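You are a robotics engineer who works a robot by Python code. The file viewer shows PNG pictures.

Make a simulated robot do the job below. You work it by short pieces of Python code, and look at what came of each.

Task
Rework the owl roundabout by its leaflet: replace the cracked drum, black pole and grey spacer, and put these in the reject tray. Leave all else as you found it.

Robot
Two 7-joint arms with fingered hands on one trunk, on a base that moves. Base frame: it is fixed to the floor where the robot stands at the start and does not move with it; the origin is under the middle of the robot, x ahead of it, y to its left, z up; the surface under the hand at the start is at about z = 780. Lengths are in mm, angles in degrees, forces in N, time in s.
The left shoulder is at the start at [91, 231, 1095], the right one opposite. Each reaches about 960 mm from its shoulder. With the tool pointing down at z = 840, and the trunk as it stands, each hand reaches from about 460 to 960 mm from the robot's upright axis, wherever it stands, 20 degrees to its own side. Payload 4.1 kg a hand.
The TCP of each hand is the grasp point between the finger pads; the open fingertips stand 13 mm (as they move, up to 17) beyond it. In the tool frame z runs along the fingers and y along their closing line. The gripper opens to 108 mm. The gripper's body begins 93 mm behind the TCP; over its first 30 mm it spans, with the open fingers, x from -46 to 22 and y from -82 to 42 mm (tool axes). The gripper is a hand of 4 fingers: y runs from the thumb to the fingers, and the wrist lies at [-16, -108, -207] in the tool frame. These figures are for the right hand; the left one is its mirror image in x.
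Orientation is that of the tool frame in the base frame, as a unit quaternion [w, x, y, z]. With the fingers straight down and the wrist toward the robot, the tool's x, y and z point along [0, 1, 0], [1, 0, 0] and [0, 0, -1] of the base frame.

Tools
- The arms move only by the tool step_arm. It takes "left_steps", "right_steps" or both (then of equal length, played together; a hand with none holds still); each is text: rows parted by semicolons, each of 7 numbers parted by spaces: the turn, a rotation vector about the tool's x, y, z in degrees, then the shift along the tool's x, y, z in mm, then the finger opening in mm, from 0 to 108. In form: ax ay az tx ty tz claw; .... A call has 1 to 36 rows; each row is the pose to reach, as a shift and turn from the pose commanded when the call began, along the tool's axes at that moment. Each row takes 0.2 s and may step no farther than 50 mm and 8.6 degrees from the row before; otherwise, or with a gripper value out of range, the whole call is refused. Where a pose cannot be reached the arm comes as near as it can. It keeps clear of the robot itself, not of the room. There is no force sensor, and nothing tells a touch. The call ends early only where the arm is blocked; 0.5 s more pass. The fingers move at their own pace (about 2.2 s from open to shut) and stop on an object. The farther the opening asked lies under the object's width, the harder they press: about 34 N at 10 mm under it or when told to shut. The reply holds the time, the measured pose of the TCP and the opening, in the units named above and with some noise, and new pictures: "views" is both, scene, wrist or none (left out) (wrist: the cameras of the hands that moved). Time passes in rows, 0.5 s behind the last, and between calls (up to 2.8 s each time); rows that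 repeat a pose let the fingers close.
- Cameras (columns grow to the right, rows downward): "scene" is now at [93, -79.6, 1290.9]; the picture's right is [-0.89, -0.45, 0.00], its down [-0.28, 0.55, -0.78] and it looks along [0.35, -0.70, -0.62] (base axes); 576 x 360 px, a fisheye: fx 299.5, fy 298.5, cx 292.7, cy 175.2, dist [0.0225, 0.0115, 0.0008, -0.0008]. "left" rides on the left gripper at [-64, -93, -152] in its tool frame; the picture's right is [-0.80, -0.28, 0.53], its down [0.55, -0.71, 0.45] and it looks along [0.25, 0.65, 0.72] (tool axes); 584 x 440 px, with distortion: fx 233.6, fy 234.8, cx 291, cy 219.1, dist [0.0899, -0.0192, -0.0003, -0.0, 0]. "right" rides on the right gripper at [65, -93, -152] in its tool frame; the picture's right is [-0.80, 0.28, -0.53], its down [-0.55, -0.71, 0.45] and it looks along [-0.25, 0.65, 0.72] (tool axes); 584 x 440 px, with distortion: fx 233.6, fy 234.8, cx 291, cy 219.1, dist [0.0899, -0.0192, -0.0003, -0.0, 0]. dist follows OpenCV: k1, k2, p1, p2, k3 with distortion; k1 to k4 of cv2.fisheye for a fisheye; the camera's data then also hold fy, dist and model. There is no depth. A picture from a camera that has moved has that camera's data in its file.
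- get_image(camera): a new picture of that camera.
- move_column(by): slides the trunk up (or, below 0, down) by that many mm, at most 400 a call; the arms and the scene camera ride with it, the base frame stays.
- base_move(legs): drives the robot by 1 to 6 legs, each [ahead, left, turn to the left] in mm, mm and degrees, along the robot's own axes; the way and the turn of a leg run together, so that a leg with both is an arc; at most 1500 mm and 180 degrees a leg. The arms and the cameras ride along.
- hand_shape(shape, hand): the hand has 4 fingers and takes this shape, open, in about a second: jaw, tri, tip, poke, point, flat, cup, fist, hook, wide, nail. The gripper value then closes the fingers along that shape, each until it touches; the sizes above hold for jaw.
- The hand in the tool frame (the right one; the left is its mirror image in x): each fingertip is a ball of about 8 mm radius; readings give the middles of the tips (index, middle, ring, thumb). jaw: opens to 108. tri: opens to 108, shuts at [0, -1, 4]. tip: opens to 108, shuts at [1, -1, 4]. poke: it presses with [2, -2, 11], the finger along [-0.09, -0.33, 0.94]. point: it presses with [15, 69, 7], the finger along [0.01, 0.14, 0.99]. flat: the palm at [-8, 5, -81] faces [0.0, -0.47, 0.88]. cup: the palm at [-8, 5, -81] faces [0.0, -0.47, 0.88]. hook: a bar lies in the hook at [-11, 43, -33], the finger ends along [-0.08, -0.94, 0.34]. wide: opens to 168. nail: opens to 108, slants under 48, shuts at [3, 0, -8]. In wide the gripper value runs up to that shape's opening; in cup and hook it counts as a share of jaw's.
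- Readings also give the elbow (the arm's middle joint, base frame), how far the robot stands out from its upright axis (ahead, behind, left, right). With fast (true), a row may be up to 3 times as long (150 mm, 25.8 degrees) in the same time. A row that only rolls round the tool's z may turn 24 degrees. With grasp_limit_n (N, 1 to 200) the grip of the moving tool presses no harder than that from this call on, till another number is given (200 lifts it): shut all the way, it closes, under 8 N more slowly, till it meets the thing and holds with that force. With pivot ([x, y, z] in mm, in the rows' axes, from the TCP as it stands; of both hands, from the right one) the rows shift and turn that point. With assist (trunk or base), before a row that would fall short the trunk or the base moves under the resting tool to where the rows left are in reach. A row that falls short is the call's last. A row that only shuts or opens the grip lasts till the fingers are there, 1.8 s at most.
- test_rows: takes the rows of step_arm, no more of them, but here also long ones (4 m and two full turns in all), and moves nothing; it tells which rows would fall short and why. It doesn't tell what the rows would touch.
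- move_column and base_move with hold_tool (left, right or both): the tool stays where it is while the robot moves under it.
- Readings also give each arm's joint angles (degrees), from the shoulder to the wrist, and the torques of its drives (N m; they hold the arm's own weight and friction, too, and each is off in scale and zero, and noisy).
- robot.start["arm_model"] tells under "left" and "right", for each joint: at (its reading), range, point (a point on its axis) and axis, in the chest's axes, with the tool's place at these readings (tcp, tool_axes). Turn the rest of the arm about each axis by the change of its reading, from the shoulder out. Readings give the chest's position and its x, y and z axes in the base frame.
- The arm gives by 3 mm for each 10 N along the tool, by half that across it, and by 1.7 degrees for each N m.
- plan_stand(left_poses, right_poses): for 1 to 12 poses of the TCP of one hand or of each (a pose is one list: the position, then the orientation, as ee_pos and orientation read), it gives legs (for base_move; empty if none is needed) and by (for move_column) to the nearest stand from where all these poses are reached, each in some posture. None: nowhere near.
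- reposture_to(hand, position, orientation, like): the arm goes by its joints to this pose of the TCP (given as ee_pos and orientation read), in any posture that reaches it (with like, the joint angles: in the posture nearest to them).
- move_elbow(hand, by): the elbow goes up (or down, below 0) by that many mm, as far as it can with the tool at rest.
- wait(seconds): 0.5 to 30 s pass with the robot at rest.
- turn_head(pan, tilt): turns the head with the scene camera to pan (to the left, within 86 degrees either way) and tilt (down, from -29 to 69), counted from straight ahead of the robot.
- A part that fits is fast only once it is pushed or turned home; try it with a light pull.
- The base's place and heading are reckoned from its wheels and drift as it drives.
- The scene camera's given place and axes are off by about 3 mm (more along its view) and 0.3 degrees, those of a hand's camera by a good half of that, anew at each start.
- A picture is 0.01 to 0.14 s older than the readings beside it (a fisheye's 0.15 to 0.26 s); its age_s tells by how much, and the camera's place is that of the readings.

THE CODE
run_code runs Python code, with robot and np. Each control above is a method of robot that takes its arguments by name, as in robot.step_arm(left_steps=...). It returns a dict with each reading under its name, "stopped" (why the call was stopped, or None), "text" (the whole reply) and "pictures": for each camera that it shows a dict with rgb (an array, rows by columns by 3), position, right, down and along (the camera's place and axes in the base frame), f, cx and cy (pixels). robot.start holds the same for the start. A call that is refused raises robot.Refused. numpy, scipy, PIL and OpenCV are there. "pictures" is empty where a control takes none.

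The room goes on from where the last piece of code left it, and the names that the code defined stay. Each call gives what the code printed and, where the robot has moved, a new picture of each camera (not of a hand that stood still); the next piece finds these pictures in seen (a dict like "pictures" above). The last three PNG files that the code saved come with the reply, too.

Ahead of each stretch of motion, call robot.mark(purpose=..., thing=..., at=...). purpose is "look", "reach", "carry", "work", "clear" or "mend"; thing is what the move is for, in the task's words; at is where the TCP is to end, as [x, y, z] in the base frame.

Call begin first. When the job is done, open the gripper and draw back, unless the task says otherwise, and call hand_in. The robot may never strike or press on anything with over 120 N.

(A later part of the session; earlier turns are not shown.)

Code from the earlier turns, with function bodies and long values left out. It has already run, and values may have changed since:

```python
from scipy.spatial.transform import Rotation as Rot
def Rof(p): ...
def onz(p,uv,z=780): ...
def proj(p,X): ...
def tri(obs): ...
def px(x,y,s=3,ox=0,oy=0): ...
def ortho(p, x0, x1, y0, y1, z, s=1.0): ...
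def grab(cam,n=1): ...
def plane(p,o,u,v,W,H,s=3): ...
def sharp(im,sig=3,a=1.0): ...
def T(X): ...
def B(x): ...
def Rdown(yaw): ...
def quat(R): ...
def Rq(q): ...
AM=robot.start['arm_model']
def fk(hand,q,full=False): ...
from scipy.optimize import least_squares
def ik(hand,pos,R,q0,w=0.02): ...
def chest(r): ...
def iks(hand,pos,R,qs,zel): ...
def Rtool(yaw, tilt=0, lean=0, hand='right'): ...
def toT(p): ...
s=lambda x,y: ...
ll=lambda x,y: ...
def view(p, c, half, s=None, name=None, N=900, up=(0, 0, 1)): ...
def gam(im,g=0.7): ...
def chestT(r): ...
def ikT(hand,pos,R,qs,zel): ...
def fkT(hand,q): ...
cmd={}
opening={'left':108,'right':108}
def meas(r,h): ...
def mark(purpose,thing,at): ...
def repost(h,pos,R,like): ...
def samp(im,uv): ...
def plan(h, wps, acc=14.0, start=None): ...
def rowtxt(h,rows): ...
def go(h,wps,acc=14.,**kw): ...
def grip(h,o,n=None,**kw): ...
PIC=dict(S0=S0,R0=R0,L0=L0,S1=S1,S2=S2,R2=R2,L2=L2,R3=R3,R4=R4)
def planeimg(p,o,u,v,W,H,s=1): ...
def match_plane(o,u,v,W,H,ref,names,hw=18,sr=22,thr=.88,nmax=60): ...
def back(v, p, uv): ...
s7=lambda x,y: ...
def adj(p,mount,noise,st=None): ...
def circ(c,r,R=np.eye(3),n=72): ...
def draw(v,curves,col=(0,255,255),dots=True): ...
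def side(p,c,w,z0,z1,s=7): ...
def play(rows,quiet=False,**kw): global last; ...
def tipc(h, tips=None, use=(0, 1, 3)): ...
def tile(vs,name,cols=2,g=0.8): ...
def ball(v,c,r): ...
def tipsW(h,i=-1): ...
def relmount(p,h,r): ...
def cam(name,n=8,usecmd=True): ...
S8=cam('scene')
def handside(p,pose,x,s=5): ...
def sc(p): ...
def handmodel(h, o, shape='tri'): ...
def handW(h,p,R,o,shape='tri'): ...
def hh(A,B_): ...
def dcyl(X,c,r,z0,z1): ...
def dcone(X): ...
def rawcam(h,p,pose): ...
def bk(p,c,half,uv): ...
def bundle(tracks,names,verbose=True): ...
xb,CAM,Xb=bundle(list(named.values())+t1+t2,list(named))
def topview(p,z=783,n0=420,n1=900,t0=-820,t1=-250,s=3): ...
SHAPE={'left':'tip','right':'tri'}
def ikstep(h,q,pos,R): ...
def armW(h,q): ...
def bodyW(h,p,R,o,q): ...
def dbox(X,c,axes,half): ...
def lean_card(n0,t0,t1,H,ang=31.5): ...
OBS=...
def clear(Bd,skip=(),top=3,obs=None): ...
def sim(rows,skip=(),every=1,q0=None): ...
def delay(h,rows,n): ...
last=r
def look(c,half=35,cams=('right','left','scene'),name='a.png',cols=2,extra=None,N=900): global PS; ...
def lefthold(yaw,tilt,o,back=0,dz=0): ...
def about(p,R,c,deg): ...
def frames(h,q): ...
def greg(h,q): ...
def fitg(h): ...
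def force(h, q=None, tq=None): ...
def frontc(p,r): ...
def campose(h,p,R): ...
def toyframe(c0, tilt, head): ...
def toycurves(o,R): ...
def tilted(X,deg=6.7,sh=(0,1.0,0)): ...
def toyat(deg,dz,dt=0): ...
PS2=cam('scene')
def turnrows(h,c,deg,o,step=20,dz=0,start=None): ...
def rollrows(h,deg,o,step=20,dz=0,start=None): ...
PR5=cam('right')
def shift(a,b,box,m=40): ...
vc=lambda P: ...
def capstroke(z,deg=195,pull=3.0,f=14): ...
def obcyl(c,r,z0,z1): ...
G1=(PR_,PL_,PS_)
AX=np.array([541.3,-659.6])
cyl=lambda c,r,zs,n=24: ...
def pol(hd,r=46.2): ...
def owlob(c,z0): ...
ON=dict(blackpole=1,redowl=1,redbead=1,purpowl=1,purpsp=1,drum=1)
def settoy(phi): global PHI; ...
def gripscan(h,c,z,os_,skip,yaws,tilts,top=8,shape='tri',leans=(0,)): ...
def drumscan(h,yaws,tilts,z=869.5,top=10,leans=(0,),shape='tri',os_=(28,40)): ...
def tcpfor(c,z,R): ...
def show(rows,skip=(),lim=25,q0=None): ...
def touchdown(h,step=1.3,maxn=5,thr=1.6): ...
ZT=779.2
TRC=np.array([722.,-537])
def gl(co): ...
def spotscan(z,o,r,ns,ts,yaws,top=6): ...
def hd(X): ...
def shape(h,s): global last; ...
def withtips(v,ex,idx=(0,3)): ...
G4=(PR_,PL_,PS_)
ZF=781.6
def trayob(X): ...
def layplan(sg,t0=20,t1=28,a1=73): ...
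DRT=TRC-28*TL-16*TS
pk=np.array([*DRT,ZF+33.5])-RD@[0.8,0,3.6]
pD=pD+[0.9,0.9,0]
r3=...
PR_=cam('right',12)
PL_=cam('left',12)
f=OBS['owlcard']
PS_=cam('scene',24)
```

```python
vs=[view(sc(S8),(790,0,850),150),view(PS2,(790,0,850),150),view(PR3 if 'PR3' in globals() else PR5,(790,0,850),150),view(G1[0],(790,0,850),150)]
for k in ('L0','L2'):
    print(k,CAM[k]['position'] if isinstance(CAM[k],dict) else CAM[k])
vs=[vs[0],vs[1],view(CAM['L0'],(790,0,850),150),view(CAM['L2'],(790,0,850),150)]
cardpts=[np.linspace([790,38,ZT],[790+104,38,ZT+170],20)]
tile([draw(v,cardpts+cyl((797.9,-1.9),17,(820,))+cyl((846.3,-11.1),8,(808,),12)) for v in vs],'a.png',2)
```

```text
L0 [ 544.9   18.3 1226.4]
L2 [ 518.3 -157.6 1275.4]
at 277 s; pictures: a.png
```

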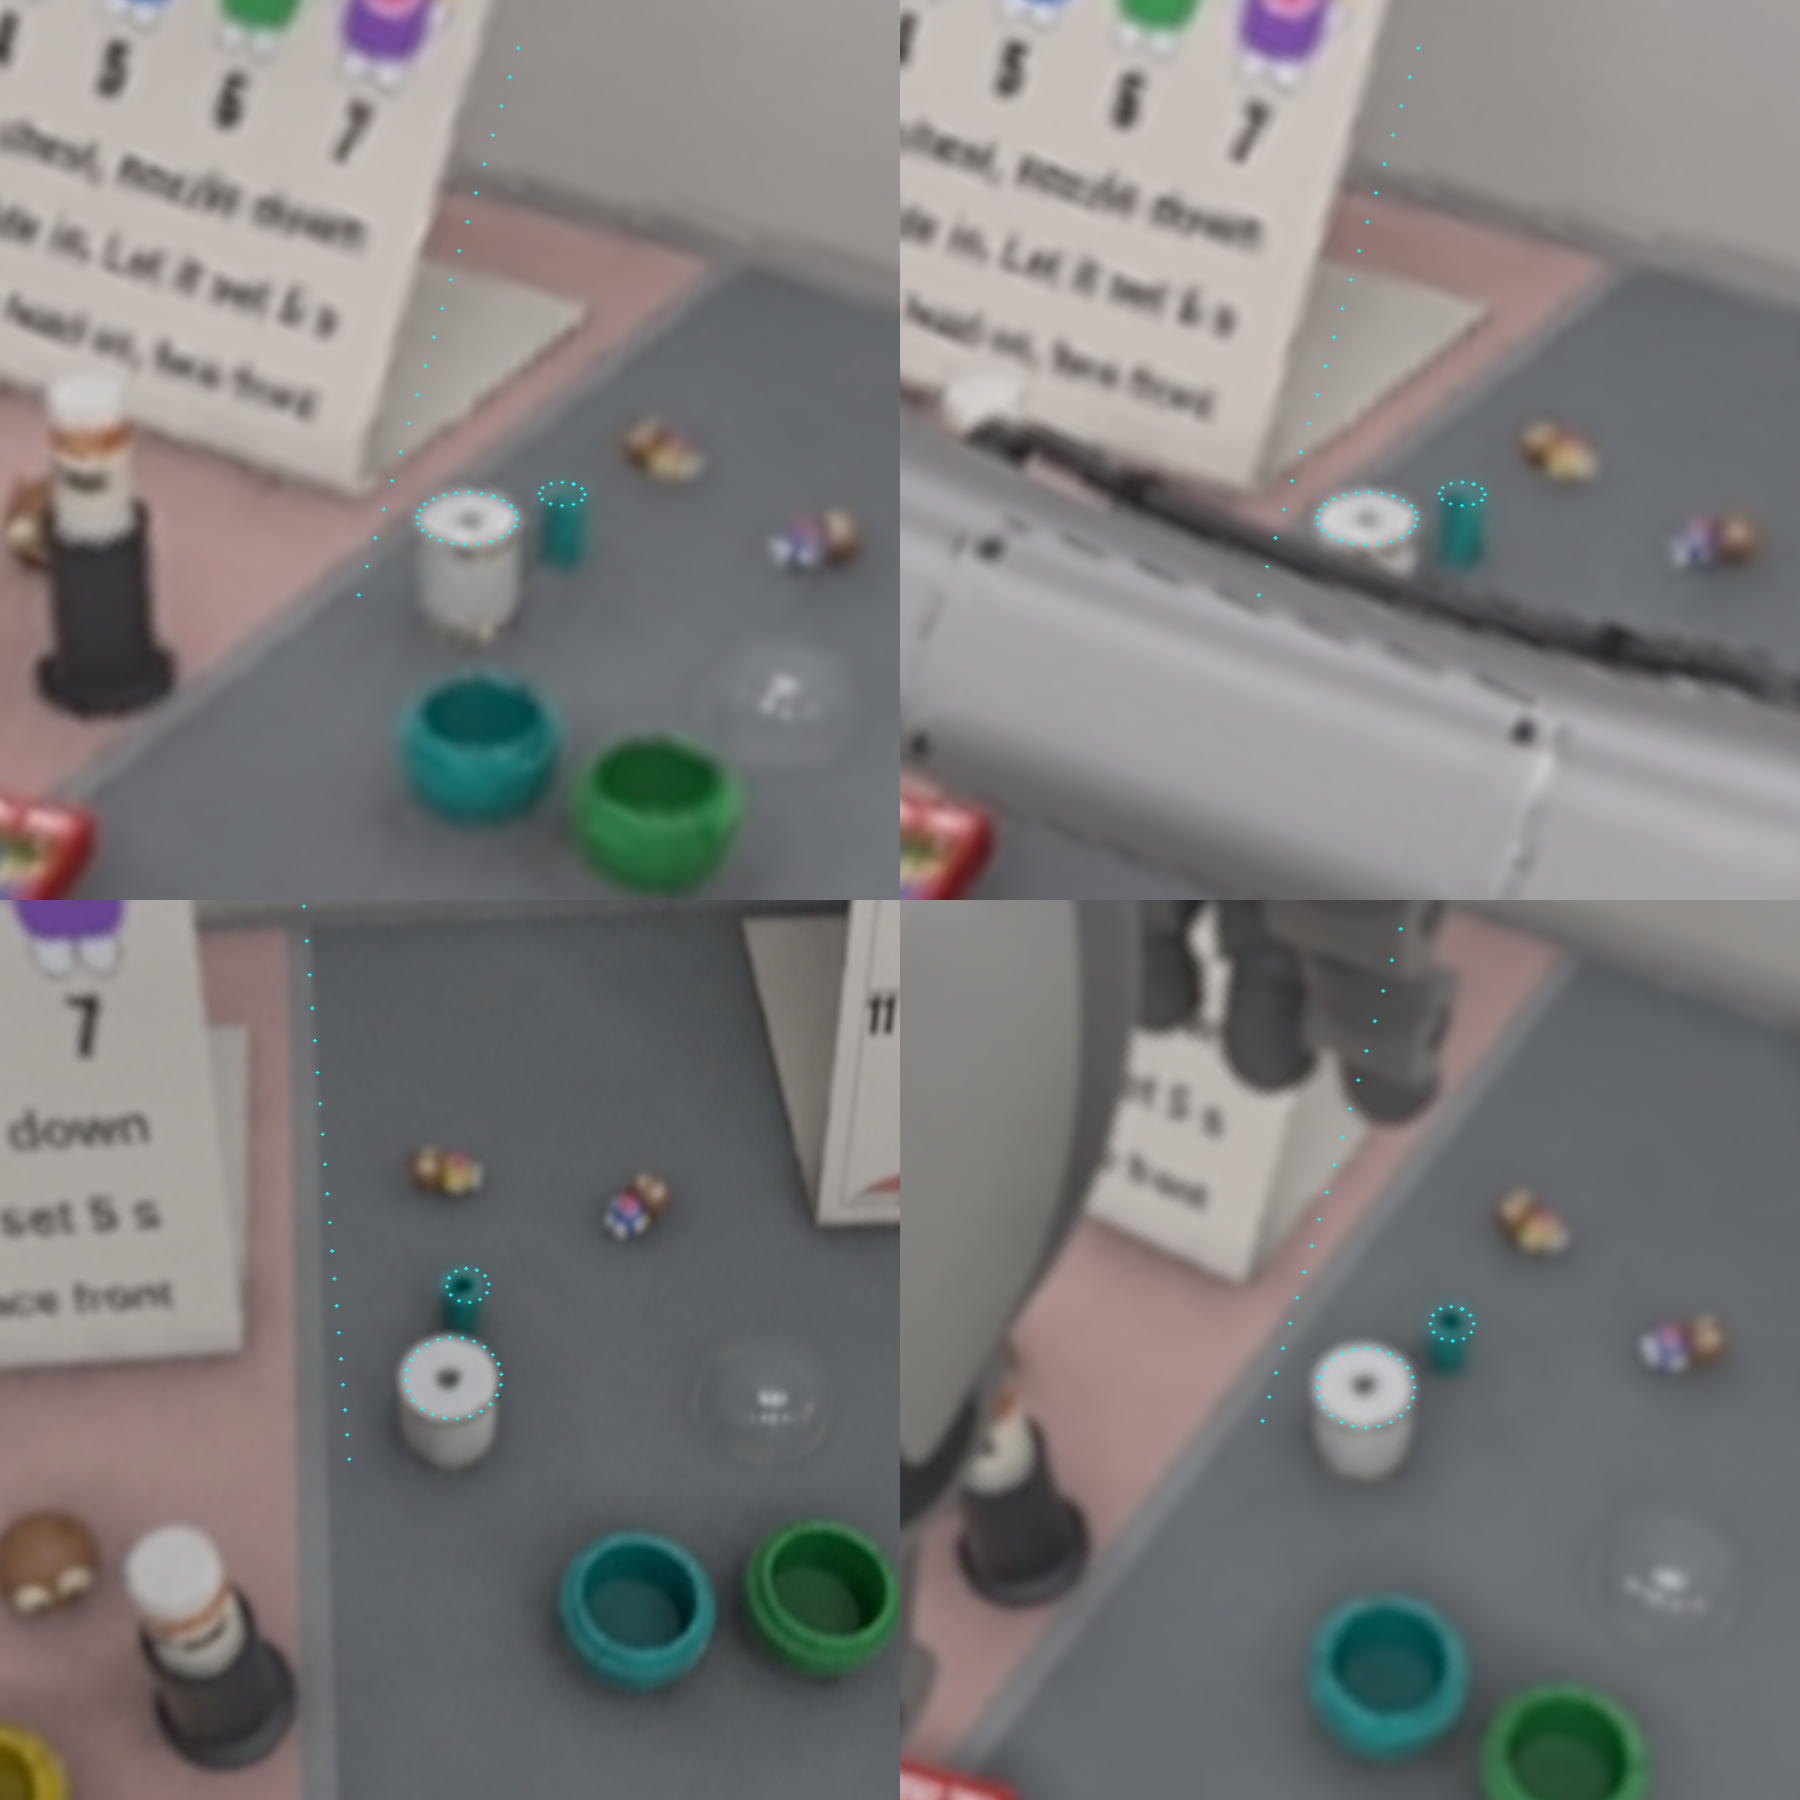

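```python
X,res=tri([(vs[0],(362,492)),(vs[2],(242,450)),(vs[3],(345,383))]); print('card corner',X,res)
Xg,res=tri([(vs[0],(88,392)),(vs[2],(175,665))]); print('glue top',Xg,res)
print('teal',tri([(vs[0],(564,502)),(vs[2],(461,386)),(vs[3],(550,422))]),'drum',tri([(vs[0],(470,519)),(vs[2],(448,479)),(vs[3],(463,485))]))
print('cup',tri([(vs[0],(479,718)),(vs[2],(639,695)),(vs[3],(490,758))]))
print('edge',tri([(vs[0],(490,0)),(vs[2],(192,0))]))
OBS['owlcard']=lean_card(X[0]-3,X[1]-4,380,260); OBS['glue']=obcyl(Xg,22,780,Xg[2]+5)
OBS['cup1']=obcyl((722,-52),24,780,812)
def best(h,p,R,seeds,zels=(1150,1200,1250,1300)):
    out=[]
    for s in seeds:
        for ze in zels:
            q,e=ikT(h,p,R,np.array(s,float),ze); rg=np.array(AM[h]['range']); m=np.minimum(q-rg[:,0],rg[:,1]-q).min()
            if e<1: out.append((np.round(q).tolist(),round(m),np.round(fkT(h,q)[2][3]).tolist()))
    return out
seeds=[[90,40,-100,80,-130,50,-70],[90,40,-100,80,50,-50,110]]
for nm,p,R in [('pick0',(797.9,-1.9,819),Rtool(0,hand='left')),('pick30',(797.9,-1.9,819),Rtool(30,hand='left')),('toy',(*AX,885),Rtool(48,hand='left')),('toyhi',(*AX,1010),Rtool(48,hand='left'))]:
    print(nm); [print('  ',o) for o in best('left',p,R,seeds,(1130,1190,1250))]
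```

```text
card corner [843.1  77.  780.6] [[-10.6, 2.8], [3.5, -4.6], [4.7, -0.5]]
glue top [701.4  80.6 889. ] [[-2.8, 0.9], [2.2, -2.7]]
teal (array([851. ,  -8.9, 801.4]), [[-1.3, -0.1], [-0.4, -0.7], [1.3, 0.9]]) drum (array([799.7,  -0.5, 817.5]), [[-3.9, 1.2], [1.0, -2.6], [1.6, 0.6]])
cup (array([717. , -57.4, 806.6]), [[-0.1, -0.7], [-1.0, -1.5], [0.1, 2.4]])
edge (array([916.2,  70.5, 946. ]), [[-17.4, 17.6], [10.4, -26.1]])
pick0
   ([79.0, 55.0, -99.0, 59.0, 89.0, -32.0, 28.0], 48, [361.0, 13.0, 1128.0])
   ([95.0, 43.0, -142.0, 50.0, 152.0, -20.0, -1.0], 5, [400.0, -69.0, 1186.0])
pick30
   ([82.0, 50.0, -102.0, 36.0, -88.0, 44.0, -138.0], 34, [381.0, -19.0, 1128.0])
   ([93.0, 44.0, -147.0, 39.0, -44.0, 29.0, -145.0], 0, [396.0, -55.0, 1172.0])
   ([81.0, 52.0, -103.0, 62.0, 67.0, -46.0, 76.0], 44, [370.0, -1.0, 1128.0])
   ([95.0, 46.0, -137.0, 63.0, 87.0, -29.0, 82.0], 10, [393.0, -51.0, 1188.0])
   ([98.0, 42.0, -147.0, 63.0, 95.0, -23.0, 83.0], 0, [400.0, -74.0, 1199.0])
toy
   ([97.0, -9.0, -70.0, 44.0, -125.0, 107.0, -66.0], 8, [373.0, -409.0, 1128.0])
   ([110.0, -9.0, -98.0, 42.0, -92.0, 93.0, -62.0], 14, [357.0, -428.0, 1188.0])
   ([131.0, -17.0, -145.0, 47.0, -35.0, 71.0, -71.0], 2, [289.0, -486.0, 1248.0])
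   ([98.0, -6.0, -83.0, 68.0, 71.0, -108.0, 139.0], 7, [380.0, -396.0, 1128.0])
   ([109.0, -6.0, -96.0, 69.0, 87.0, -95.0, 142.0], 17, [368.0, -411.0, 1188.0])
   ([124.0, -11.0, -115.0, 68.0, 110.0, -78.0, 139.0], 12, [319.0, -456.0, 1248.0])
toyhi
   ([107.0, -6.0, -62.0, 43.0, -125.0, 115.0, -72.0], 0, [368.0, -409.0, 1196.0])
   ([107.0, -6.0, -62.0, 43.0, -124.0, 115.0, -72.0], 0, [368.0, -409.0, 1196.0])
   ([118.0, -4.0, -88.0, 41.0, -94.0, 103.0, -69.0], 12, [349.0, -417.0, 1248.0])
   ([107.0, -3.0, -74.0, 67.0, 75.0, -115.0, 134.0], 0, [376.0, -396.0, 1196.0])
   ([107.0, -3.0, -74.0, 67.0, 75.0, -115.0, 134.0], 0, [376.0, -396.0, 1197.0])
   ([116.0, -1.0, -86.0, 68.0, 90.0, -105.0, 136.0], 10, [360.0, -401.0, 1248.0])
at 277 s; pictures: none, as the robot has not moved
```

```python
WD=np.array([799.,-1.0]); OBS['w_drum']=obcyl(WD,17,780,819); OBS['w_teal']=obcyl((849.5,-9.5),8,780,807)
def track(h,rows,q=None,sub=2):
    q=np.array(last[h+'_joint angles'] if q is None else q); Q=[q]; emax=0; p0,R0_=fkT(h,q)[:2]
    for p,R,o in rows:
        for u in np.arange(1,sub+1)/sub:
            q,e=ikstep(h,q,p0+(p-p0)*u,R0_@Rot.from_rotvec(Rot.from_matrix(R0_.T@R).as_rotvec()*u).as_matrix()); emax=max(emax,e)
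        Q.append(q); p0,R0_=p,R
    Q=np.array(Q); rg=np.array(AM[h]['range'])
    return Q,emax,np.minimum(Q-rg[:,0],rg[:,1]-Q).min(),np.abs(np.diff(Q,axis=0)).max()
RW=Rtool(15,0,hand='left'); pW=np.array([*WD,895.])
res=[]
for ym in (-10,10,30,50):
  for tm in (15,30,45):
    for lm in (-30,-15,0,15,30):
        rl=plan('left',[dict(p=(620,-150,955),R=Rtool(ym,tm,lm,hand='left'),v=42,b=200),dict(p=pW,R=RW,v=42)])
        Q,e_,m_,st_=track('left',rl,sub=1)
        if e_<2 and Q[-1][4]>0: res.append((len(rl),round(st_),round(m_),ym,tm,lm,np.round(Q[-1]).tolist()))
for r_ in sorted(res)[:14]: print(r_)
```

```text
at 277 s; pictures: none, as the robot has not moved
```

```python
q0=np.array(last['left_joint angles'])
def jpath(h,q0,q1,N,pline,j6mid=None):
    rg=np.array(AM[h]['range']); p0,R0_,_=fkT(h,q0); p1,R1_,_=fkT(h,q1); out=[]; q=q0.copy()
    for k in range(1,N+1):
        u=(1-np.cos(np.pi*k/N))/2; u=.5*u+.5*k/N; ql=q0+(q1-q0)*u
        if j6mid is not None: ql[5]+=(j6mid-(q0[5]+q1[5])/2)*np.sin(np.pi*u)
        Rd=R0_@Rot.from_rotvec(Rot.from_matrix(R0_.T@R1_).as_rotvec()*u).as_matrix(); pd=pline(u,p0,p1)
        f=lambda x: np.r_[(fkT(h,x)[0]-pd)*.5,np.degrees(Rot.from_matrix(Rd.T@fkT(h,x)[1]).as_rotvec())*.4,(x-ql)*[.15,.15,.15,.15,3,3,.05]]
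        q=least_squares(f,np.clip(ql,rg[:,0]+3,rg[:,1]-3),bounds=(rg[:,0]+2,rg[:,1]-2)).x; out.append(q)
    return np.array(out)
q1=ikT('left',pW,RW,np.array([85,52,-105,65,80,-40,50.]),1190)[0]; print(q1)
Qj=jpath('left',q0,q1,20,lambda u,a,b:a+(b-a)*u+[0,0,45*np.sin(np.pi*u)])
for q in Qj:
    p,R,pts=fkT('left',q); print(np.round(q).tolist(),np.round(p).tolist(),'z',np.round(R[:,2],2).tolist(),'y',np.round(R[:,1],2).tolist(),np.round(pts[3]).tolist())
rl=[(*fkT('left',q)[:2],50) for q in Qj]
Q,e_,m_,st_=track('left',rl); print(e_,m_,st_); print(np.round(Q[::2]).tolist())
```

```text
[  89.9   57.4 -108.3   65.6   82.8  -39.3   53.5]
[116.0, 68.0, -143.0, 100.0, -129.0, -24.0, -64.0] [566.0, -232.0, 937.0] z [-0.09, -0.75, -0.65] y [0.99, -0.14, 0.02] [284.0, 37.0, 1312.0]
[117.0, 69.0, -145.0, 99.0, -122.0, -25.0, -72.0] [574.0, -224.0, 940.0] z [-0.03, -0.75, -0.66] y [0.99, -0.1, 0.06] [281.0, 39.0, 1313.0]
[115.0, 71.0, -145.0, 99.0, -113.0, -25.0, -82.0] [584.0, -215.0, 943.0] z [0.05, -0.76, -0.64] y [0.99, -0.04, 0.12] [275.0, 50.0, 1305.0]
[114.0, 72.0, -145.0, 99.0, -103.0, -26.0, -93.0] [595.0, -204.0, 947.0] z [0.13, -0.76, -0.63] y [0.98, 0.02, 0.18] [269.0, 60.0, 1297.0]
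[112.0, 74.0, -145.0, 100.0, -92.0, -27.0, -106.0] [607.0, -193.0, 951.0] z [0.23, -0.74, -0.63] y [0.97, 0.09, 0.24] [263.0, 69.0, 1290.0]
[111.0, 75.0, -145.0, 101.0, -80.0, -28.0, -120.0] [620.0, -180.0, 955.0] z [0.32, -0.7, -0.64] y [0.94, 0.15, 0.3] [258.0, 76.0, 1285.0]
[110.0, 76.0, -145.0, 102.0, -67.0, -28.0, -135.0] [634.0, -166.0, 957.0] z [0.4, -0.64, -0.66] y [0.91, 0.21, 0.35] [255.0, 80.0, 1281.0]
[110.0, 76.0, -145.0, 103.0, -54.0, -29.0, -150.0] [649.0, -151.0, 959.0] z [0.46, -0.55, -0.7] y [0.89, 0.25, 0.38] [254.0, 81.0, 1279.0]
[110.0, 76.0, -145.0, 105.0, -40.0, -30.0, -165.0] [664.0, -136.0, 959.0] z [0.49, -0.46, -0.74] y [0.87, 0.28, 0.4] [256.0, 79.0, 1280.0]
[110.0, 75.0, -145.0, 105.0, -26.0, -31.0, -170.0] [680.0, -122.0, 958.0] z [0.51, -0.43, -0.75] y [0.85, 0.42, 0.33] [262.0, 74.0, 1281.0]
[103.0, 77.0, -133.0, 105.0, -12.0, -32.0, 155.0] [694.0, -106.0, 955.0] z [0.49, -0.23, -0.84] y [0.87, 0.24, 0.44] [260.0, 88.0, 1256.0]
[98.0, 76.0, -126.0, 104.0, 2.0, -33.0, 138.0] [709.0, -90.0, 950.0] z [0.45, -0.15, -0.88] y [0.88, 0.25, 0.41] [264.0, 90.0, 1240.0]
[94.0, 75.0, -119.0, 102.0, 15.0, -34.0, 123.0] [724.0, -76.0, 943.0] z [0.4, -0.1, -0.91] y [0.9, 0.25, 0.36] [272.0, 88.0, 1227.0]
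[92.0, 74.0, -114.0, 98.0, 28.0, -35.0, 109.0] [738.0, -62.0, 936.0] z [0.33, -0.06, -0.94] y [0.92, 0.25, 0.3] [283.0, 83.0, 1217.0]
[90.0, 71.0, -110.0, 94.0, 40.0, -36.0, 96.0] [751.0, -49.0, 928.0] z [0.26, -0.03, -0.97] y [0.94, 0.25, 0.24] [295.0, 76.0, 1208.0]
[89.0, 69.0, -107.0, 89.0, 51.0, -37.0, 84.0] [763.0, -36.0, 920.0] z [0.19, -0.02, -0.98] y [0.95, 0.25, 0.18] [308.0, 65.0, 1202.0]
[89.0, 66.0, -106.0, 83.0, 61.0, -38.0, 75.0] [774.0, -25.0, 913.0] z [0.12, -0.01, -0.99] y [0.96, 0.25, 0.12] [322.0, 52.0, 1197.0]
[89.0, 63.0, -106.0, 77.0, 69.0, -38.0, 66.0] [784.0, -16.0, 906.0] z [0.07, -0.01, -1.0] y [0.97, 0.25, 0.07] [335.0, 38.0, 1194.0]
[90.0, 60.0, -107.0, 71.0, 77.0, -39.0, 59.0] [792.0, -8.0, 900.0] z [0.03, -0.0, -1.0] y [0.97, 0.25, 0.03] [348.0, 24.0, 1191.0]
[90.0, 57.0, -108.0, 66.0, 83.0, -39.0, 54.0] [799.0, -1.0, 895.0] z [-0.0, -0.0, -1.0] y [0.97, 0.26, 0.0] [358.0, 10.0, 1188.0]
0.18978344287948745 7.5 31.639445765413143
[[115.0, 69.0, -140.0, 100.0, -135.0, -24.0, -59.0], [113.0, 73.0, -136.0, 101.0, -133.0, -19.0, -63.0], [101.0, 80.0, -122.0, 102.0, -125.0, -12.0, -78.0], [65.0, 85.0, -76.0, 102.0, -108.0, 3.0, -109.0], [47.0, 80.0, -46.0, 105.0, -133.0, 24.0, -97.0], [48.0, 76.0, -43.0, 102.0, -138.0, 39.0, -91.0], [58.0, 75.0, -51.0, 95.0, -137.0, 45.0, -111.0], [64.0, 70.0, -56.0, 83.0, -128.0, 49.0, -125.0], [68.0, 65.0, -58.0, 68.0, -118.0, 52.0, -140.0], [70.0, 59.0, -58.0, 52.0, -111.0, 55.0, -153.0], [72.0, 53.0, -58.0, 39.0, -109.0, 56.0, -163.0]]
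at 277 s; pictures: none, as the robot has not moved
```

```python
SHAPE['left']='tri'
def jclear(h,qa,qb,o=50,N=16,lim=45):
    w={}
    for u in np.linspace(0,1,N):
        q=qa+(qb-qa)*u; p,R,_=fkT(h,q)
        for d_,k,part in clear(bodyW(h,p,R,o,q),(),99):
            if d_<w.get(k,(1e9,))[0]: w[k]=(d_,part,round(u,2))
    print([(k,)+v for k,v in sorted(w.items(),key=lambda x:x[1][0]) if v[0]<lim],[np.round(fkT(h,qa+(qb-qa)*u)[0]).tolist() for u in (.2,.4,.6,.8)])
RT_=Rtool(48,-3,4,hand='left')
for yaw in (20,30,40):
  for ze in (1130,1160):
    RW=Rtool(yaw,-3,4,hand='left'); pW=tcpfor(WD,813.5,RW); ph=pW+[0,0,70]
    q1,e_=ikT('left',ph,RW,np.array([85,52,-100,40,-90,45,-135.]),ze); print(yaw,ze,np.round(q1).tolist(),round(e_,1)); jclear('left',q0,q1)
    r_a=plan('left',[dict(p=pW,v=15)],start=(ph,RW))
    r_b=plan('left',[dict(p=pW+[0,0,90],v=35,b=50),dict(p=(660,-250,1010),v=45,b=120),dict(p=(550,-620,1025),R=RT_,v=45,b=30),dict(p=(*AX,1012),v=20,b=5),dict(p=(*AX,885),v=20)],start=(pW,RW))
    Q,e_,m_,st_=track('left',r_a+r_b,q1,sub=1); print('   track',round(e_,1),round(m_),round(st_),np.round(Q[len(r_a)]).tolist(),np.round(Q[-9]).tolist(),np.round(Q[-1]).tolist(),np.round(fkT('left',Q[-1])[2][3]).tolist())
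SHAPE['left']='tip'
```

```text
20 1130 [76.0, 56.0, -73.0, 46.0, -110.0, 52.0, -147.0] 0.0
[] [[677.0, -221.0, 941.0], [768.0, -183.0, 956.0], [822.0, -124.0, 958.0], [831.0, -58.0, 935.0]]
   track 0.2 1 9 [72.0, 52.0, -74.0, 42.0, -112.0, 46.0, -146.0] [113.0, -7.0, -73.0, 38.0, -114.0, 113.0, -75.0] [102.0, -12.0, -78.0, 38.0, -118.0, 106.0, -68.0] [356.0, -435.0, 1143.0]
20 1160 [83.0, 56.0, -92.0, 45.0, -97.0, 46.0, -146.0] 0.0
[] [[672.0, -207.0, 935.0], [758.0, -159.0, 941.0], [808.0, -101.0, 938.0], [820.0, -45.0, 920.0]]
   track 0.2 9 9 [78.0, 53.0, -93.0, 42.0, -98.0, 40.0, -144.0] [119.0, -7.0, -90.0, 37.0, -95.0, 106.0, -73.0] [109.0, -12.0, -95.0, 36.0, -99.0, 99.0, -67.0] [346.0, -445.0, 1170.0]
30 1130 [77.0, 53.0, -71.0, 45.0, -118.0, 58.0, -135.0] 0.0
[] [[681.0, -222.0, 941.0], [775.0, -184.0, 959.0], [830.0, -125.0, 964.0], [838.0, -58.0, 940.0]]
   track 0.6 0 8 [73.0, 50.0, -72.0, 42.0, -120.0, 53.0, -133.0] [112.0, -7.0, -71.0, 38.0, -117.0, 113.0, -75.0] [101.0, -12.0, -76.0, 38.0, -121.0, 107.0, -69.0] [357.0, -434.0, 1139.0]
30 1160 [84.0, 54.0, -90.0, 44.0, -105.0, 52.0, -133.0] 0.0
[] [[676.0, -207.0, 935.0], [765.0, -159.0, 943.0], [816.0, -101.0, 943.0], [826.0, -44.0, 924.0]]
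   track 0.2 8 8 [79.0, 50.0, -91.0, 40.0, -106.0, 47.0, -131.0] [118.0, -7.0, -86.0, 37.0, -99.0, 107.0, -73.0] [107.0, -12.0, -91.0, 36.0, -103.0, 100.0, -67.0] [349.0, -443.0, 1165.0]
40 1130 [78.0, 51.0, -71.0, 42.0, -123.0, 65.0, -126.0] 0.0
[] [[687.0, -221.0, 943.0], [786.0, -183.0, 964.0], [842.0, -123.0, 972.0], [846.0, -55.0, 946.0]]
   track 1.6 0 8 [74.0, 47.0, -71.0, 39.0, -125.0, 59.0, -124.0] [112.0, -7.0, -71.0, 38.0, -116.0, 113.0, -75.0] [101.0, -12.0, -77.0, 38.0, -120.0, 107.0, -69.0] [356.0, -434.0, 1139.0]
40 1160 [85.0, 51.0, -91.0, 41.0, -108.0, 58.0, -123.0] 0.0
[] [[682.0, -204.0, 935.0], [775.0, -155.0, 945.0], [826.0, -97.0, 946.0], [833.0, -40.0, 927.0]]
   track 0.2 7 8 [80.0, 47.0, -92.0, 37.0, -110.0, 53.0, -121.0] [117.0, -7.0, -85.0, 37.0, -100.0, 107.0, -73.0] [107.0, -12.0, -91.0, 37.0, -104.0, 101.0, -67.0] [349.0, -442.0, 1163.0]
at 277 s; pictures: none, as the robot has not moved
```

```python
RW=Rtool(30,-3,4,hand='left'); pW=tcpfor(WD,813.5,RW); ph=pW+[0,0,60]
q1,e_=ikT('left',ph,RW,np.array([85,52,-100,40,-90,45,-135.]),1172); print(q1,e_)
mark('reach','the new white drum',pW)
shape('left','tri')
jclear('left',q0,q1,o=108,lim=70)
last=repost('left',ph,RW,q1); print(last['stopped'],last['time'],meas(last,'left')[0],last['left_joint angles'],T(last['left_elbow']),last['chest position'])
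PL_=cam('left',12); PS_=cam('scene',12); G6=(PL_,PS_)
ex=cyl(WD,17,(ZT,818))+cyl((849.5,-9.5),8,(ZT,805),12)
tile([draw(view(P,(815,-4,805),60),ex) for P in (PL_,PS_)],'a.png',2)
```

```text
[  87.6   52.8 -102.7   43.3  -96.2   47.3 -131.7] 2.150193863113083e-12
left tri None [[-8.1, 59.3, 3.8], [8.9, 57.5, 3.8], [27.2, -7.4, -60.1], [6.5, -59.9, 2.0]] 278.0
[('owlcard', 47.4, 'middletip', np.float64(1.0)), ('cup1', 50.0, 'thumbtip', np.float64(1.0)), ('w_drum', 59.0, 'thumbtip', np.float64(1.0)), ('w_teal', 66.5, 'indextip', np.float64(1.0)), ('cup2', 69.9, 'thumbtip', np.float64(1.0))] [[672.0, -199.0, 929.0], [757.0, -147.0, 929.0], [806.0, -89.0, 925.0], [818.0, -37.0, 907.0]]
None 280.1 [798.8  -2.9 876.5] [87.3, 53.1, -102.0, 44.0, -96.8, 47.2, -131.1] [ 371.1  -11.1 1173.7] [-134.2, -419.8, 1117.6]
at 280 s; pictures: scene, left, a.png
```

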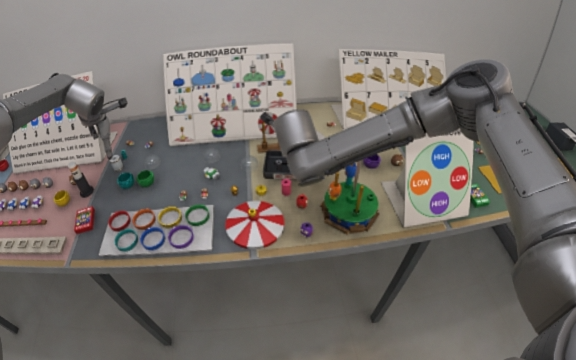

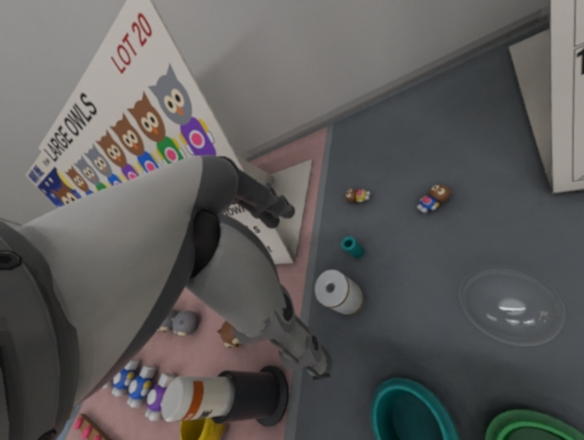

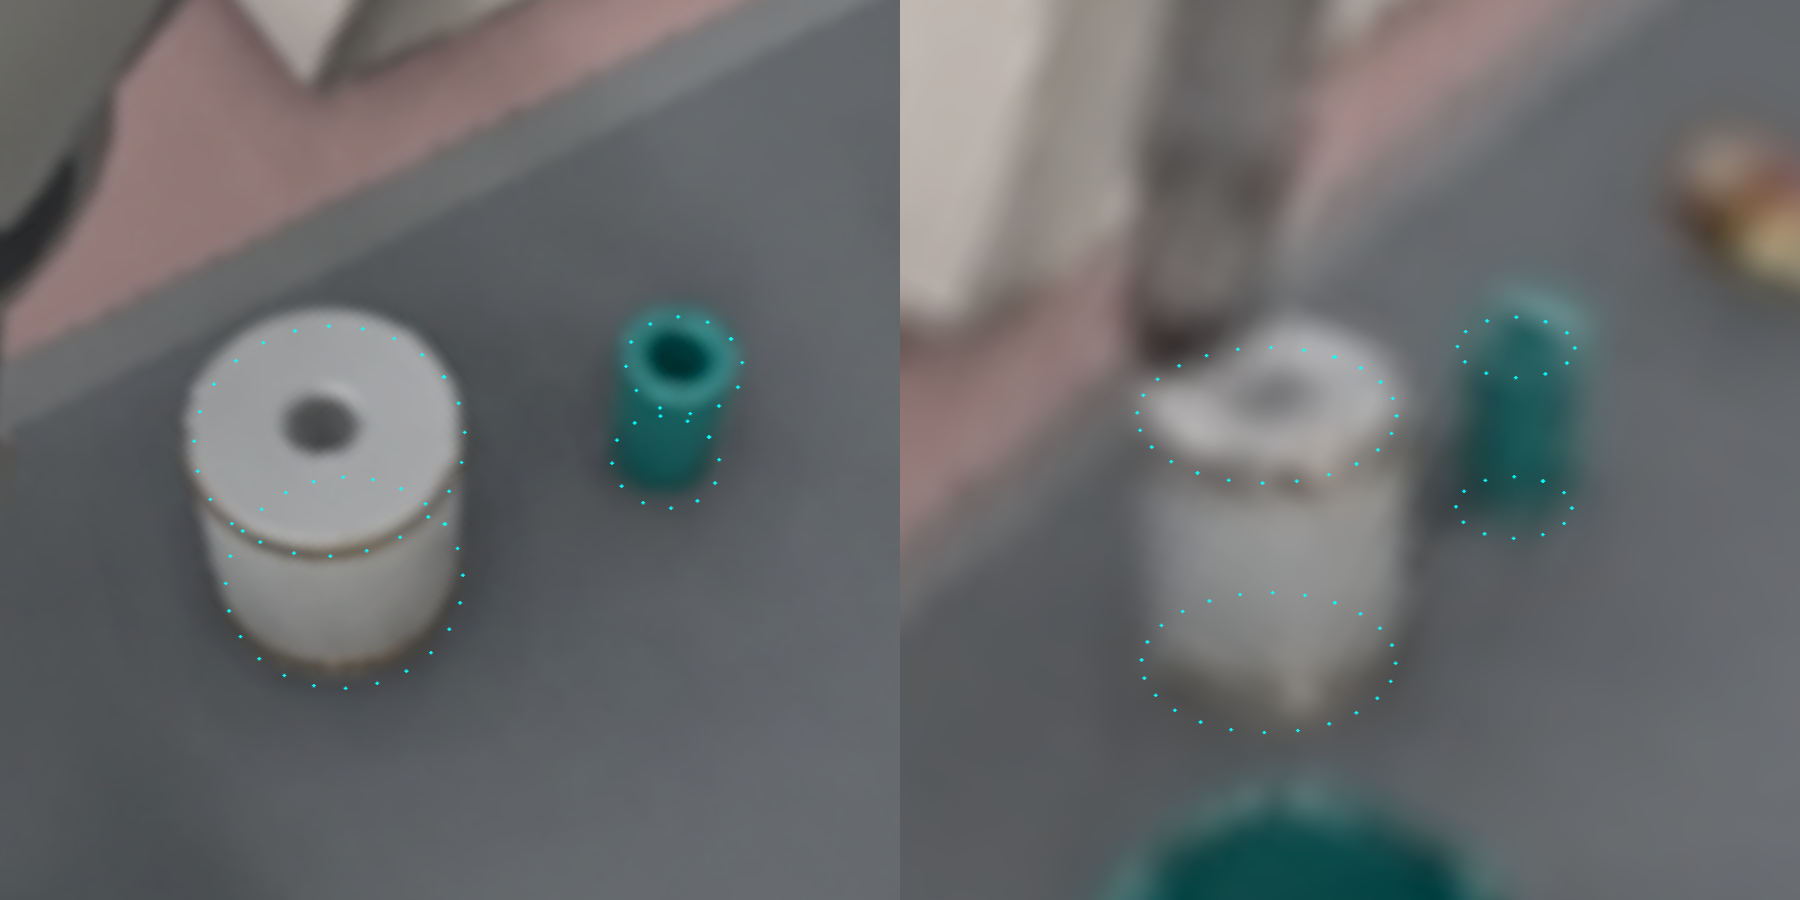

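```python
va,vb=[view(P,(815,-4,805),60) for P in G6]
print(tri([(va,(323,427)),(vb,(374,400))]),tri([(va,(678,358)),(vb,(630,325))]))
for z in (818,820,822): print(z,onz(va,(323,427),z))
for z in (805,807,809): print(z,onz(va,(678,358),z))
opening['left']=108
RRET=(np.array([520.,-930,1060]),Rtool(25))
p0=cmd['right'][0]
rr=plan('right',[dict(p=p0+[0,0,200],R=Rtool(-45,12),v=45,b=90),dict(p=(640,-720,1075),R=Rtool(-12,4),v=48,b=100,o=22),dict(p=RRET[0],R=RRET[1],v=48)])
qr=show({'right':rr},lim=45,skip=('table','tray','p_drum'))
r_b=plan('left',[dict(p=pW+[0,0,90],v=35,b=50,o=30),dict(p=(660,-250,1010),v=45,b=120),dict(p=(550,-620,1025),R=RT_,v=45,b=30),dict(p=(*AX,1012),v=20,b=5),dict(p=(*AX,887),v=20)],start=(pW,RW))
show({'left':r_b,'right':[(RRET[0],RRET[1],22)]},q0={'right':qr['right']},lim=45,skip=('w_drum',))
```

```text
(array([798.3,  -2. , 821.2]), [[3.6, 4.0], [-4.4, -2.6]]) (array([846.5, -12.4, 811.2]), [[5.3, 4.7], [-6.5, -2.5]])
818 [799.    0.6 818. ]
820 [798.5  -0.5 820. ]
822 [798.   -1.7 822. ]
805 [849.4  -8.3 805. ]
807 [848.4  -9.3 807. ]
809 [847.5 -10.3 809. ]
rows 17 arm-arm (315.9, 'camera', 'camera', 2)
  right [('p_black', 28.0, 'indextip', 0), ('sleeve', 29.2, 'thumb', 0), ('p_grey', 31.3, 'thumbtip', 0)] q [ 107.2  105.2 -100.2  110.3  110.3  -52.5   -2.3] elb [   87.7 -1032.8  1261.3]
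rows 30 arm-arm (78.5, 'camera', 'palm', 22)
  left [('t_owl_blue', 5.4, 'indextip', 29), ('t_pole_orange', 7.5, 'middle', 29), ('t_owl_orange', 8.4, 'middletip', 29), ('axle', 9.5, 'palm', 29), ('t_pole_blue', 11.7, 'index', 29), ('w_teal', 17.4, 'indextip', 0), ('t_pole_purple', 21.3, 'ring', 29), ('t_sp_blue', 26.8, 'indextip', 29), ('table', 31.1, 'thumbtip', 0), ('cup1', 31.2, 'thumb', 0), ('t_hub', 38.4, 'thumbtip', 29), ('t_sp_orange', 40.3, 'middletip', 29)] q [ 111.4  -12.6 -101.4   36.3  -90.7   96.1  -66.6] elb [ 341.3 -449.6 1181. ]
  right [] q [ 107.2  105.2 -100.2  110.3  110.3  -52.5   -2.3] elb [   87.7 -1032.8  1261.3]
at 280 s; pictures: none, as the robot has not moved
```

```python
WD=np.array([798.5,-0.6]); WT=np.array([848.3,-9.4]); OBS['w_drum']=obcyl(WD,17.3,780,820); OBS['w_teal']=obcyl(WT,7.7,780,807.5)
pW=tcpfor(WD,814.5,RW)
rl=plan('left',[dict(p=pW+[0,0,30],v=4.5,b=5,o=46),dict(p=pW,v=6)],acc=4); print(len(rl),len(rr))
mark('reach','the new white drum',pW)
play({'left':rl,'right':rr}); print(force('left'))
PL_=cam('left',12); PS_=cam('scene',12); PR_=cam('right',12); G7=(PR_,PS_)
tips=[cmd['left'][0]+cmd['left'][1]@np.array(t) for t in last['left_fingertips']]
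ex=cyl(WD,17.3,(ZT,820))
tile([withtips(view(P,(*WD,812),45),ex,(0,1,3)) for P in (PL_,PS_)]+[draw(view(P,(*AX,900),90),cyl(AX,4,(963,),8)+cyl(AX,13,(835,))) for P in (PR_,PS_)],'a.png',2)
```

```text
13 17
left rows 17 cmd [798.1  -1.  818.1] err [1.  1.2 0.2] [-0.09, -0.03, -0.15] open 45.0 tips [[-9.2, 30.3, 4.7], [9.3, 30.9, 4.1], [27.2, -7.4, -60.1], [2.8, -31.3, 2.3]] 
   q [82.3, 49.8, -102.4, 40.3, -97.7, 42.6, -129.7] tq [26.14, 8.61, 4.78, -3.05, 0.31, -0.41, 0.06] elb [ 377.1  -16.5 1141.6] t 284.6
right rows 17 cmd [ 520. -930. 1060.] err [ 0.3 -1.1  1.2] [0.0, -0.0, -0.18] open 22.7 tips [[1.3, 18.2, 4.0], [-8.6, -3.7, -51.0], [-27.3, -7.9, -60.0], [-0.8, -18.5, 3.2]] 
   q [104.7, 105.4, -97.7, 110.4, 109.9, -52.4, -2.1] tq [11.29, -1.1, 9.58, -3.37, -1.15, 0.75, 0.05] elb [   83.1 -1034.4  1264.8] t 284.6
([-0.3, -0.1, 1.8], [0.7, 0.4, 1.3])
at 285 s; pictures: scene, right, left, a.png
```

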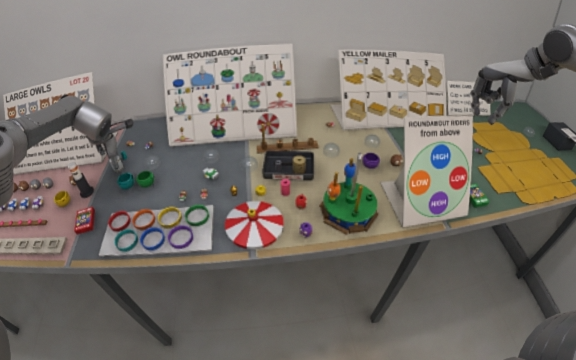

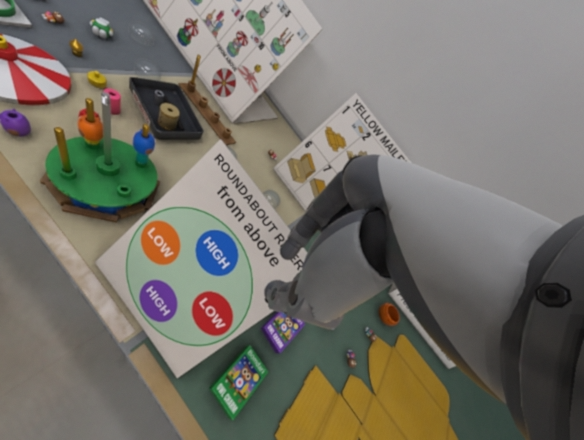

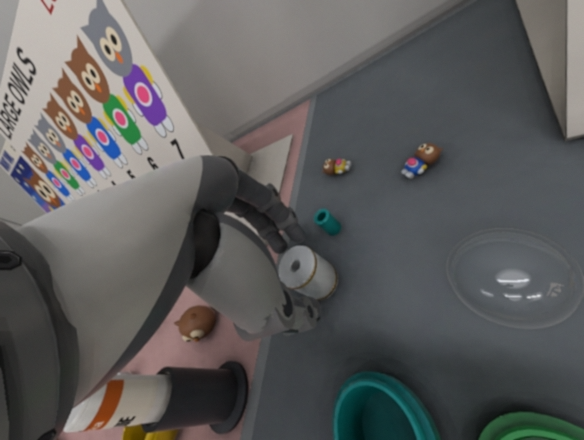

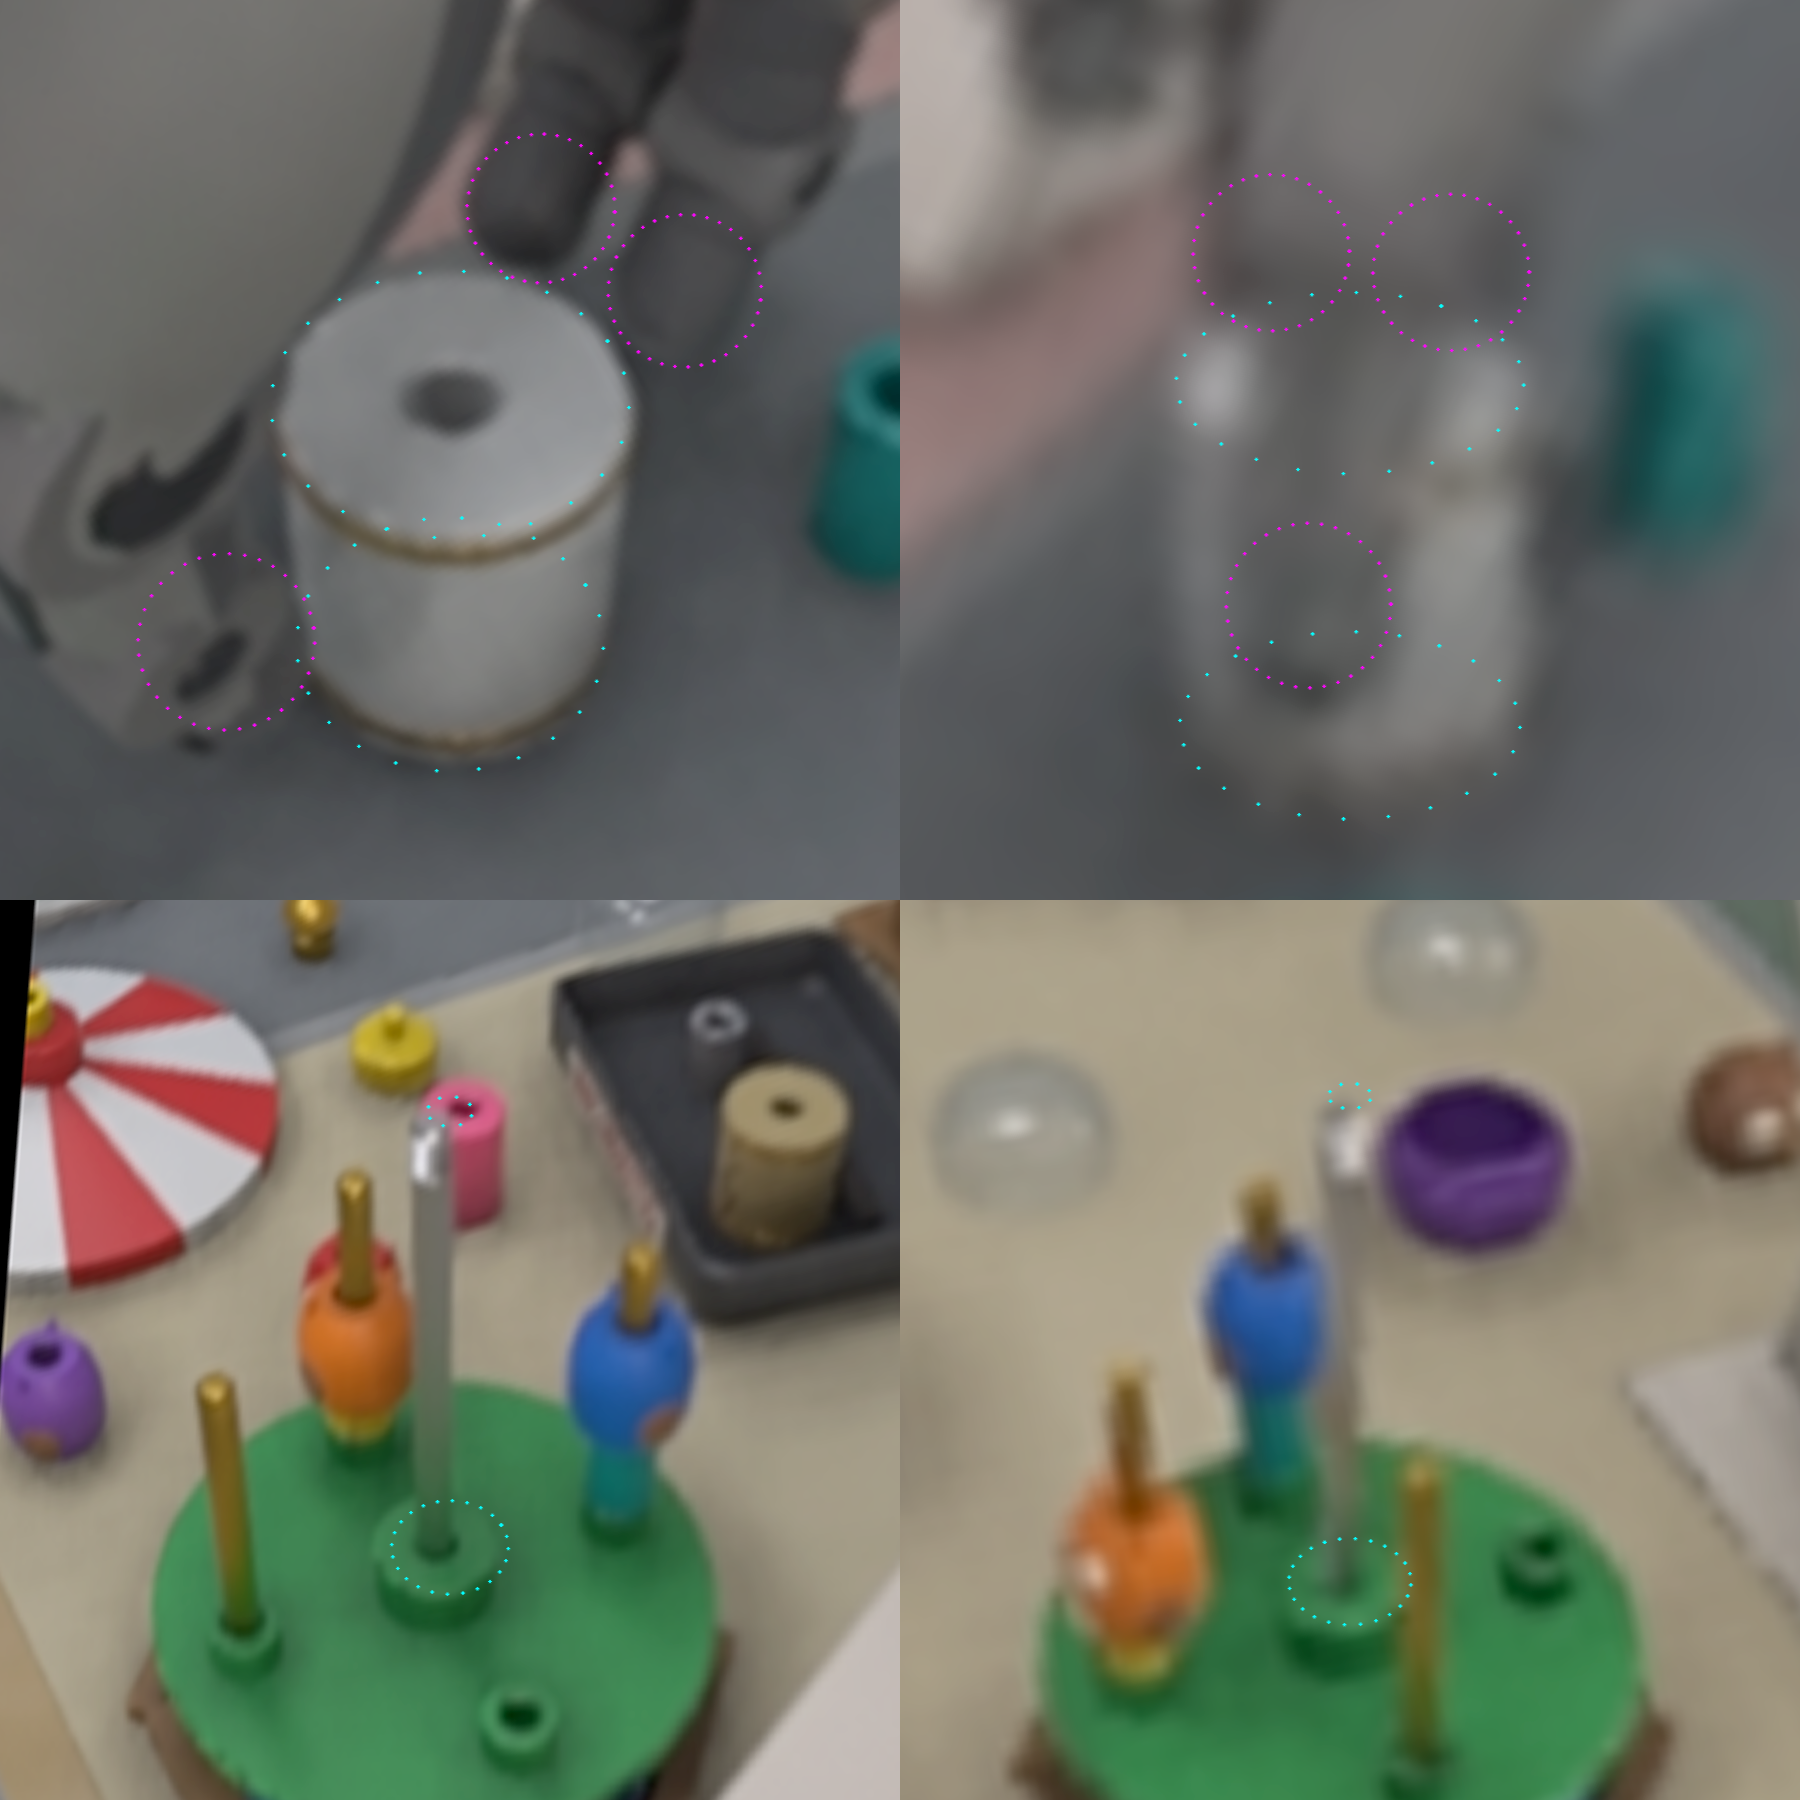

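```python
grip('left',0,8); print(tipc('left'),force('left'))
PLg=cam('left',12)
AX=np.array([540.2,-658.4]); settoy(266.5)
RT_=Rtool(48,-3,4,hand='left'); pT=tcpfor(AX,961+7+35.3,RT_)
mark('carry','the new white drum, onto the axle',tcpfor(AX,881,RT_))
r_b=plan('left',[dict(p=pW+[0,0,100],v=30,b=50),dict(p=(660,-250,1010),v=48,b=120),dict(p=(548,-625,1028),R=RT_,v=48,b=30),dict(p=pT+[0,0,14],v=20,b=6),dict(p=pT,v=8)])
show({'left':[(p,R,30) for p,R,o in r_b]},lim=45,skip=('w_drum',))
Q,e_,m_,st_=track('left',r_b,sub=1); print(e_,m_,np.round(Q[-1]).tolist())
t_=robot.test_rows(left_steps=rowtxt('left',r_b)); print(t_['text'][:600])
```

```text
left rows 1 cmd [798.1  -1.  818.1] err [1.  1.1 0.4] [-0.2, 0.01, -0.15] open 25.4 tips [[-10.2, 19.9, 4.9], [8.6, 21.3, 3.6], [26.8, -6.9, -61.4], [0.7, -23.6, 3.2]] 
   q [82.3, 49.8, -102.4, 40.3, -97.7, 42.7, -129.7] tq [26.14, 8.9, 4.5, -3.17, 0.19, -0.34, 0.2] elb [ 377.1  -16.5 1141.6] t 285.9
(array([-0.6,  0.6]), np.float64(15.102137465772099), np.float64(-3.492191655257294)) ([-0.5, -0.6, 2.2], [0.7, 0.4, 1.3])
rows 24 arm-arm (79.4, 'camera', 'palm', 23)
  left [('w_teal', 17.4, 'indextip', 0), ('cup1', 31.6, 'thumb', 0), ('table', 31.9, 'thumbtip', 0), ('axle', 34.8, 'thumbtip', 23)] q [121.1  -7.6 -96.7  36.4 -87.3 102.6 -72.8] elb [ 330.9 -440.9 1250.1]
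0.08131737062549013 11.718283163852803 [121.0, -8.0, -97.0, 36.0, -87.0, 103.0, -73.0]
every row is in reach
left fingertips at the last pose, as now bent (base frame): [[413.0, -753.0, 1003.0], [403.0, -737.0, 1005.0], [368.0, -744.0, 1069.0], [372.0, -769.0, 1002.0]]
at 286 s; pictures: scene, left
```

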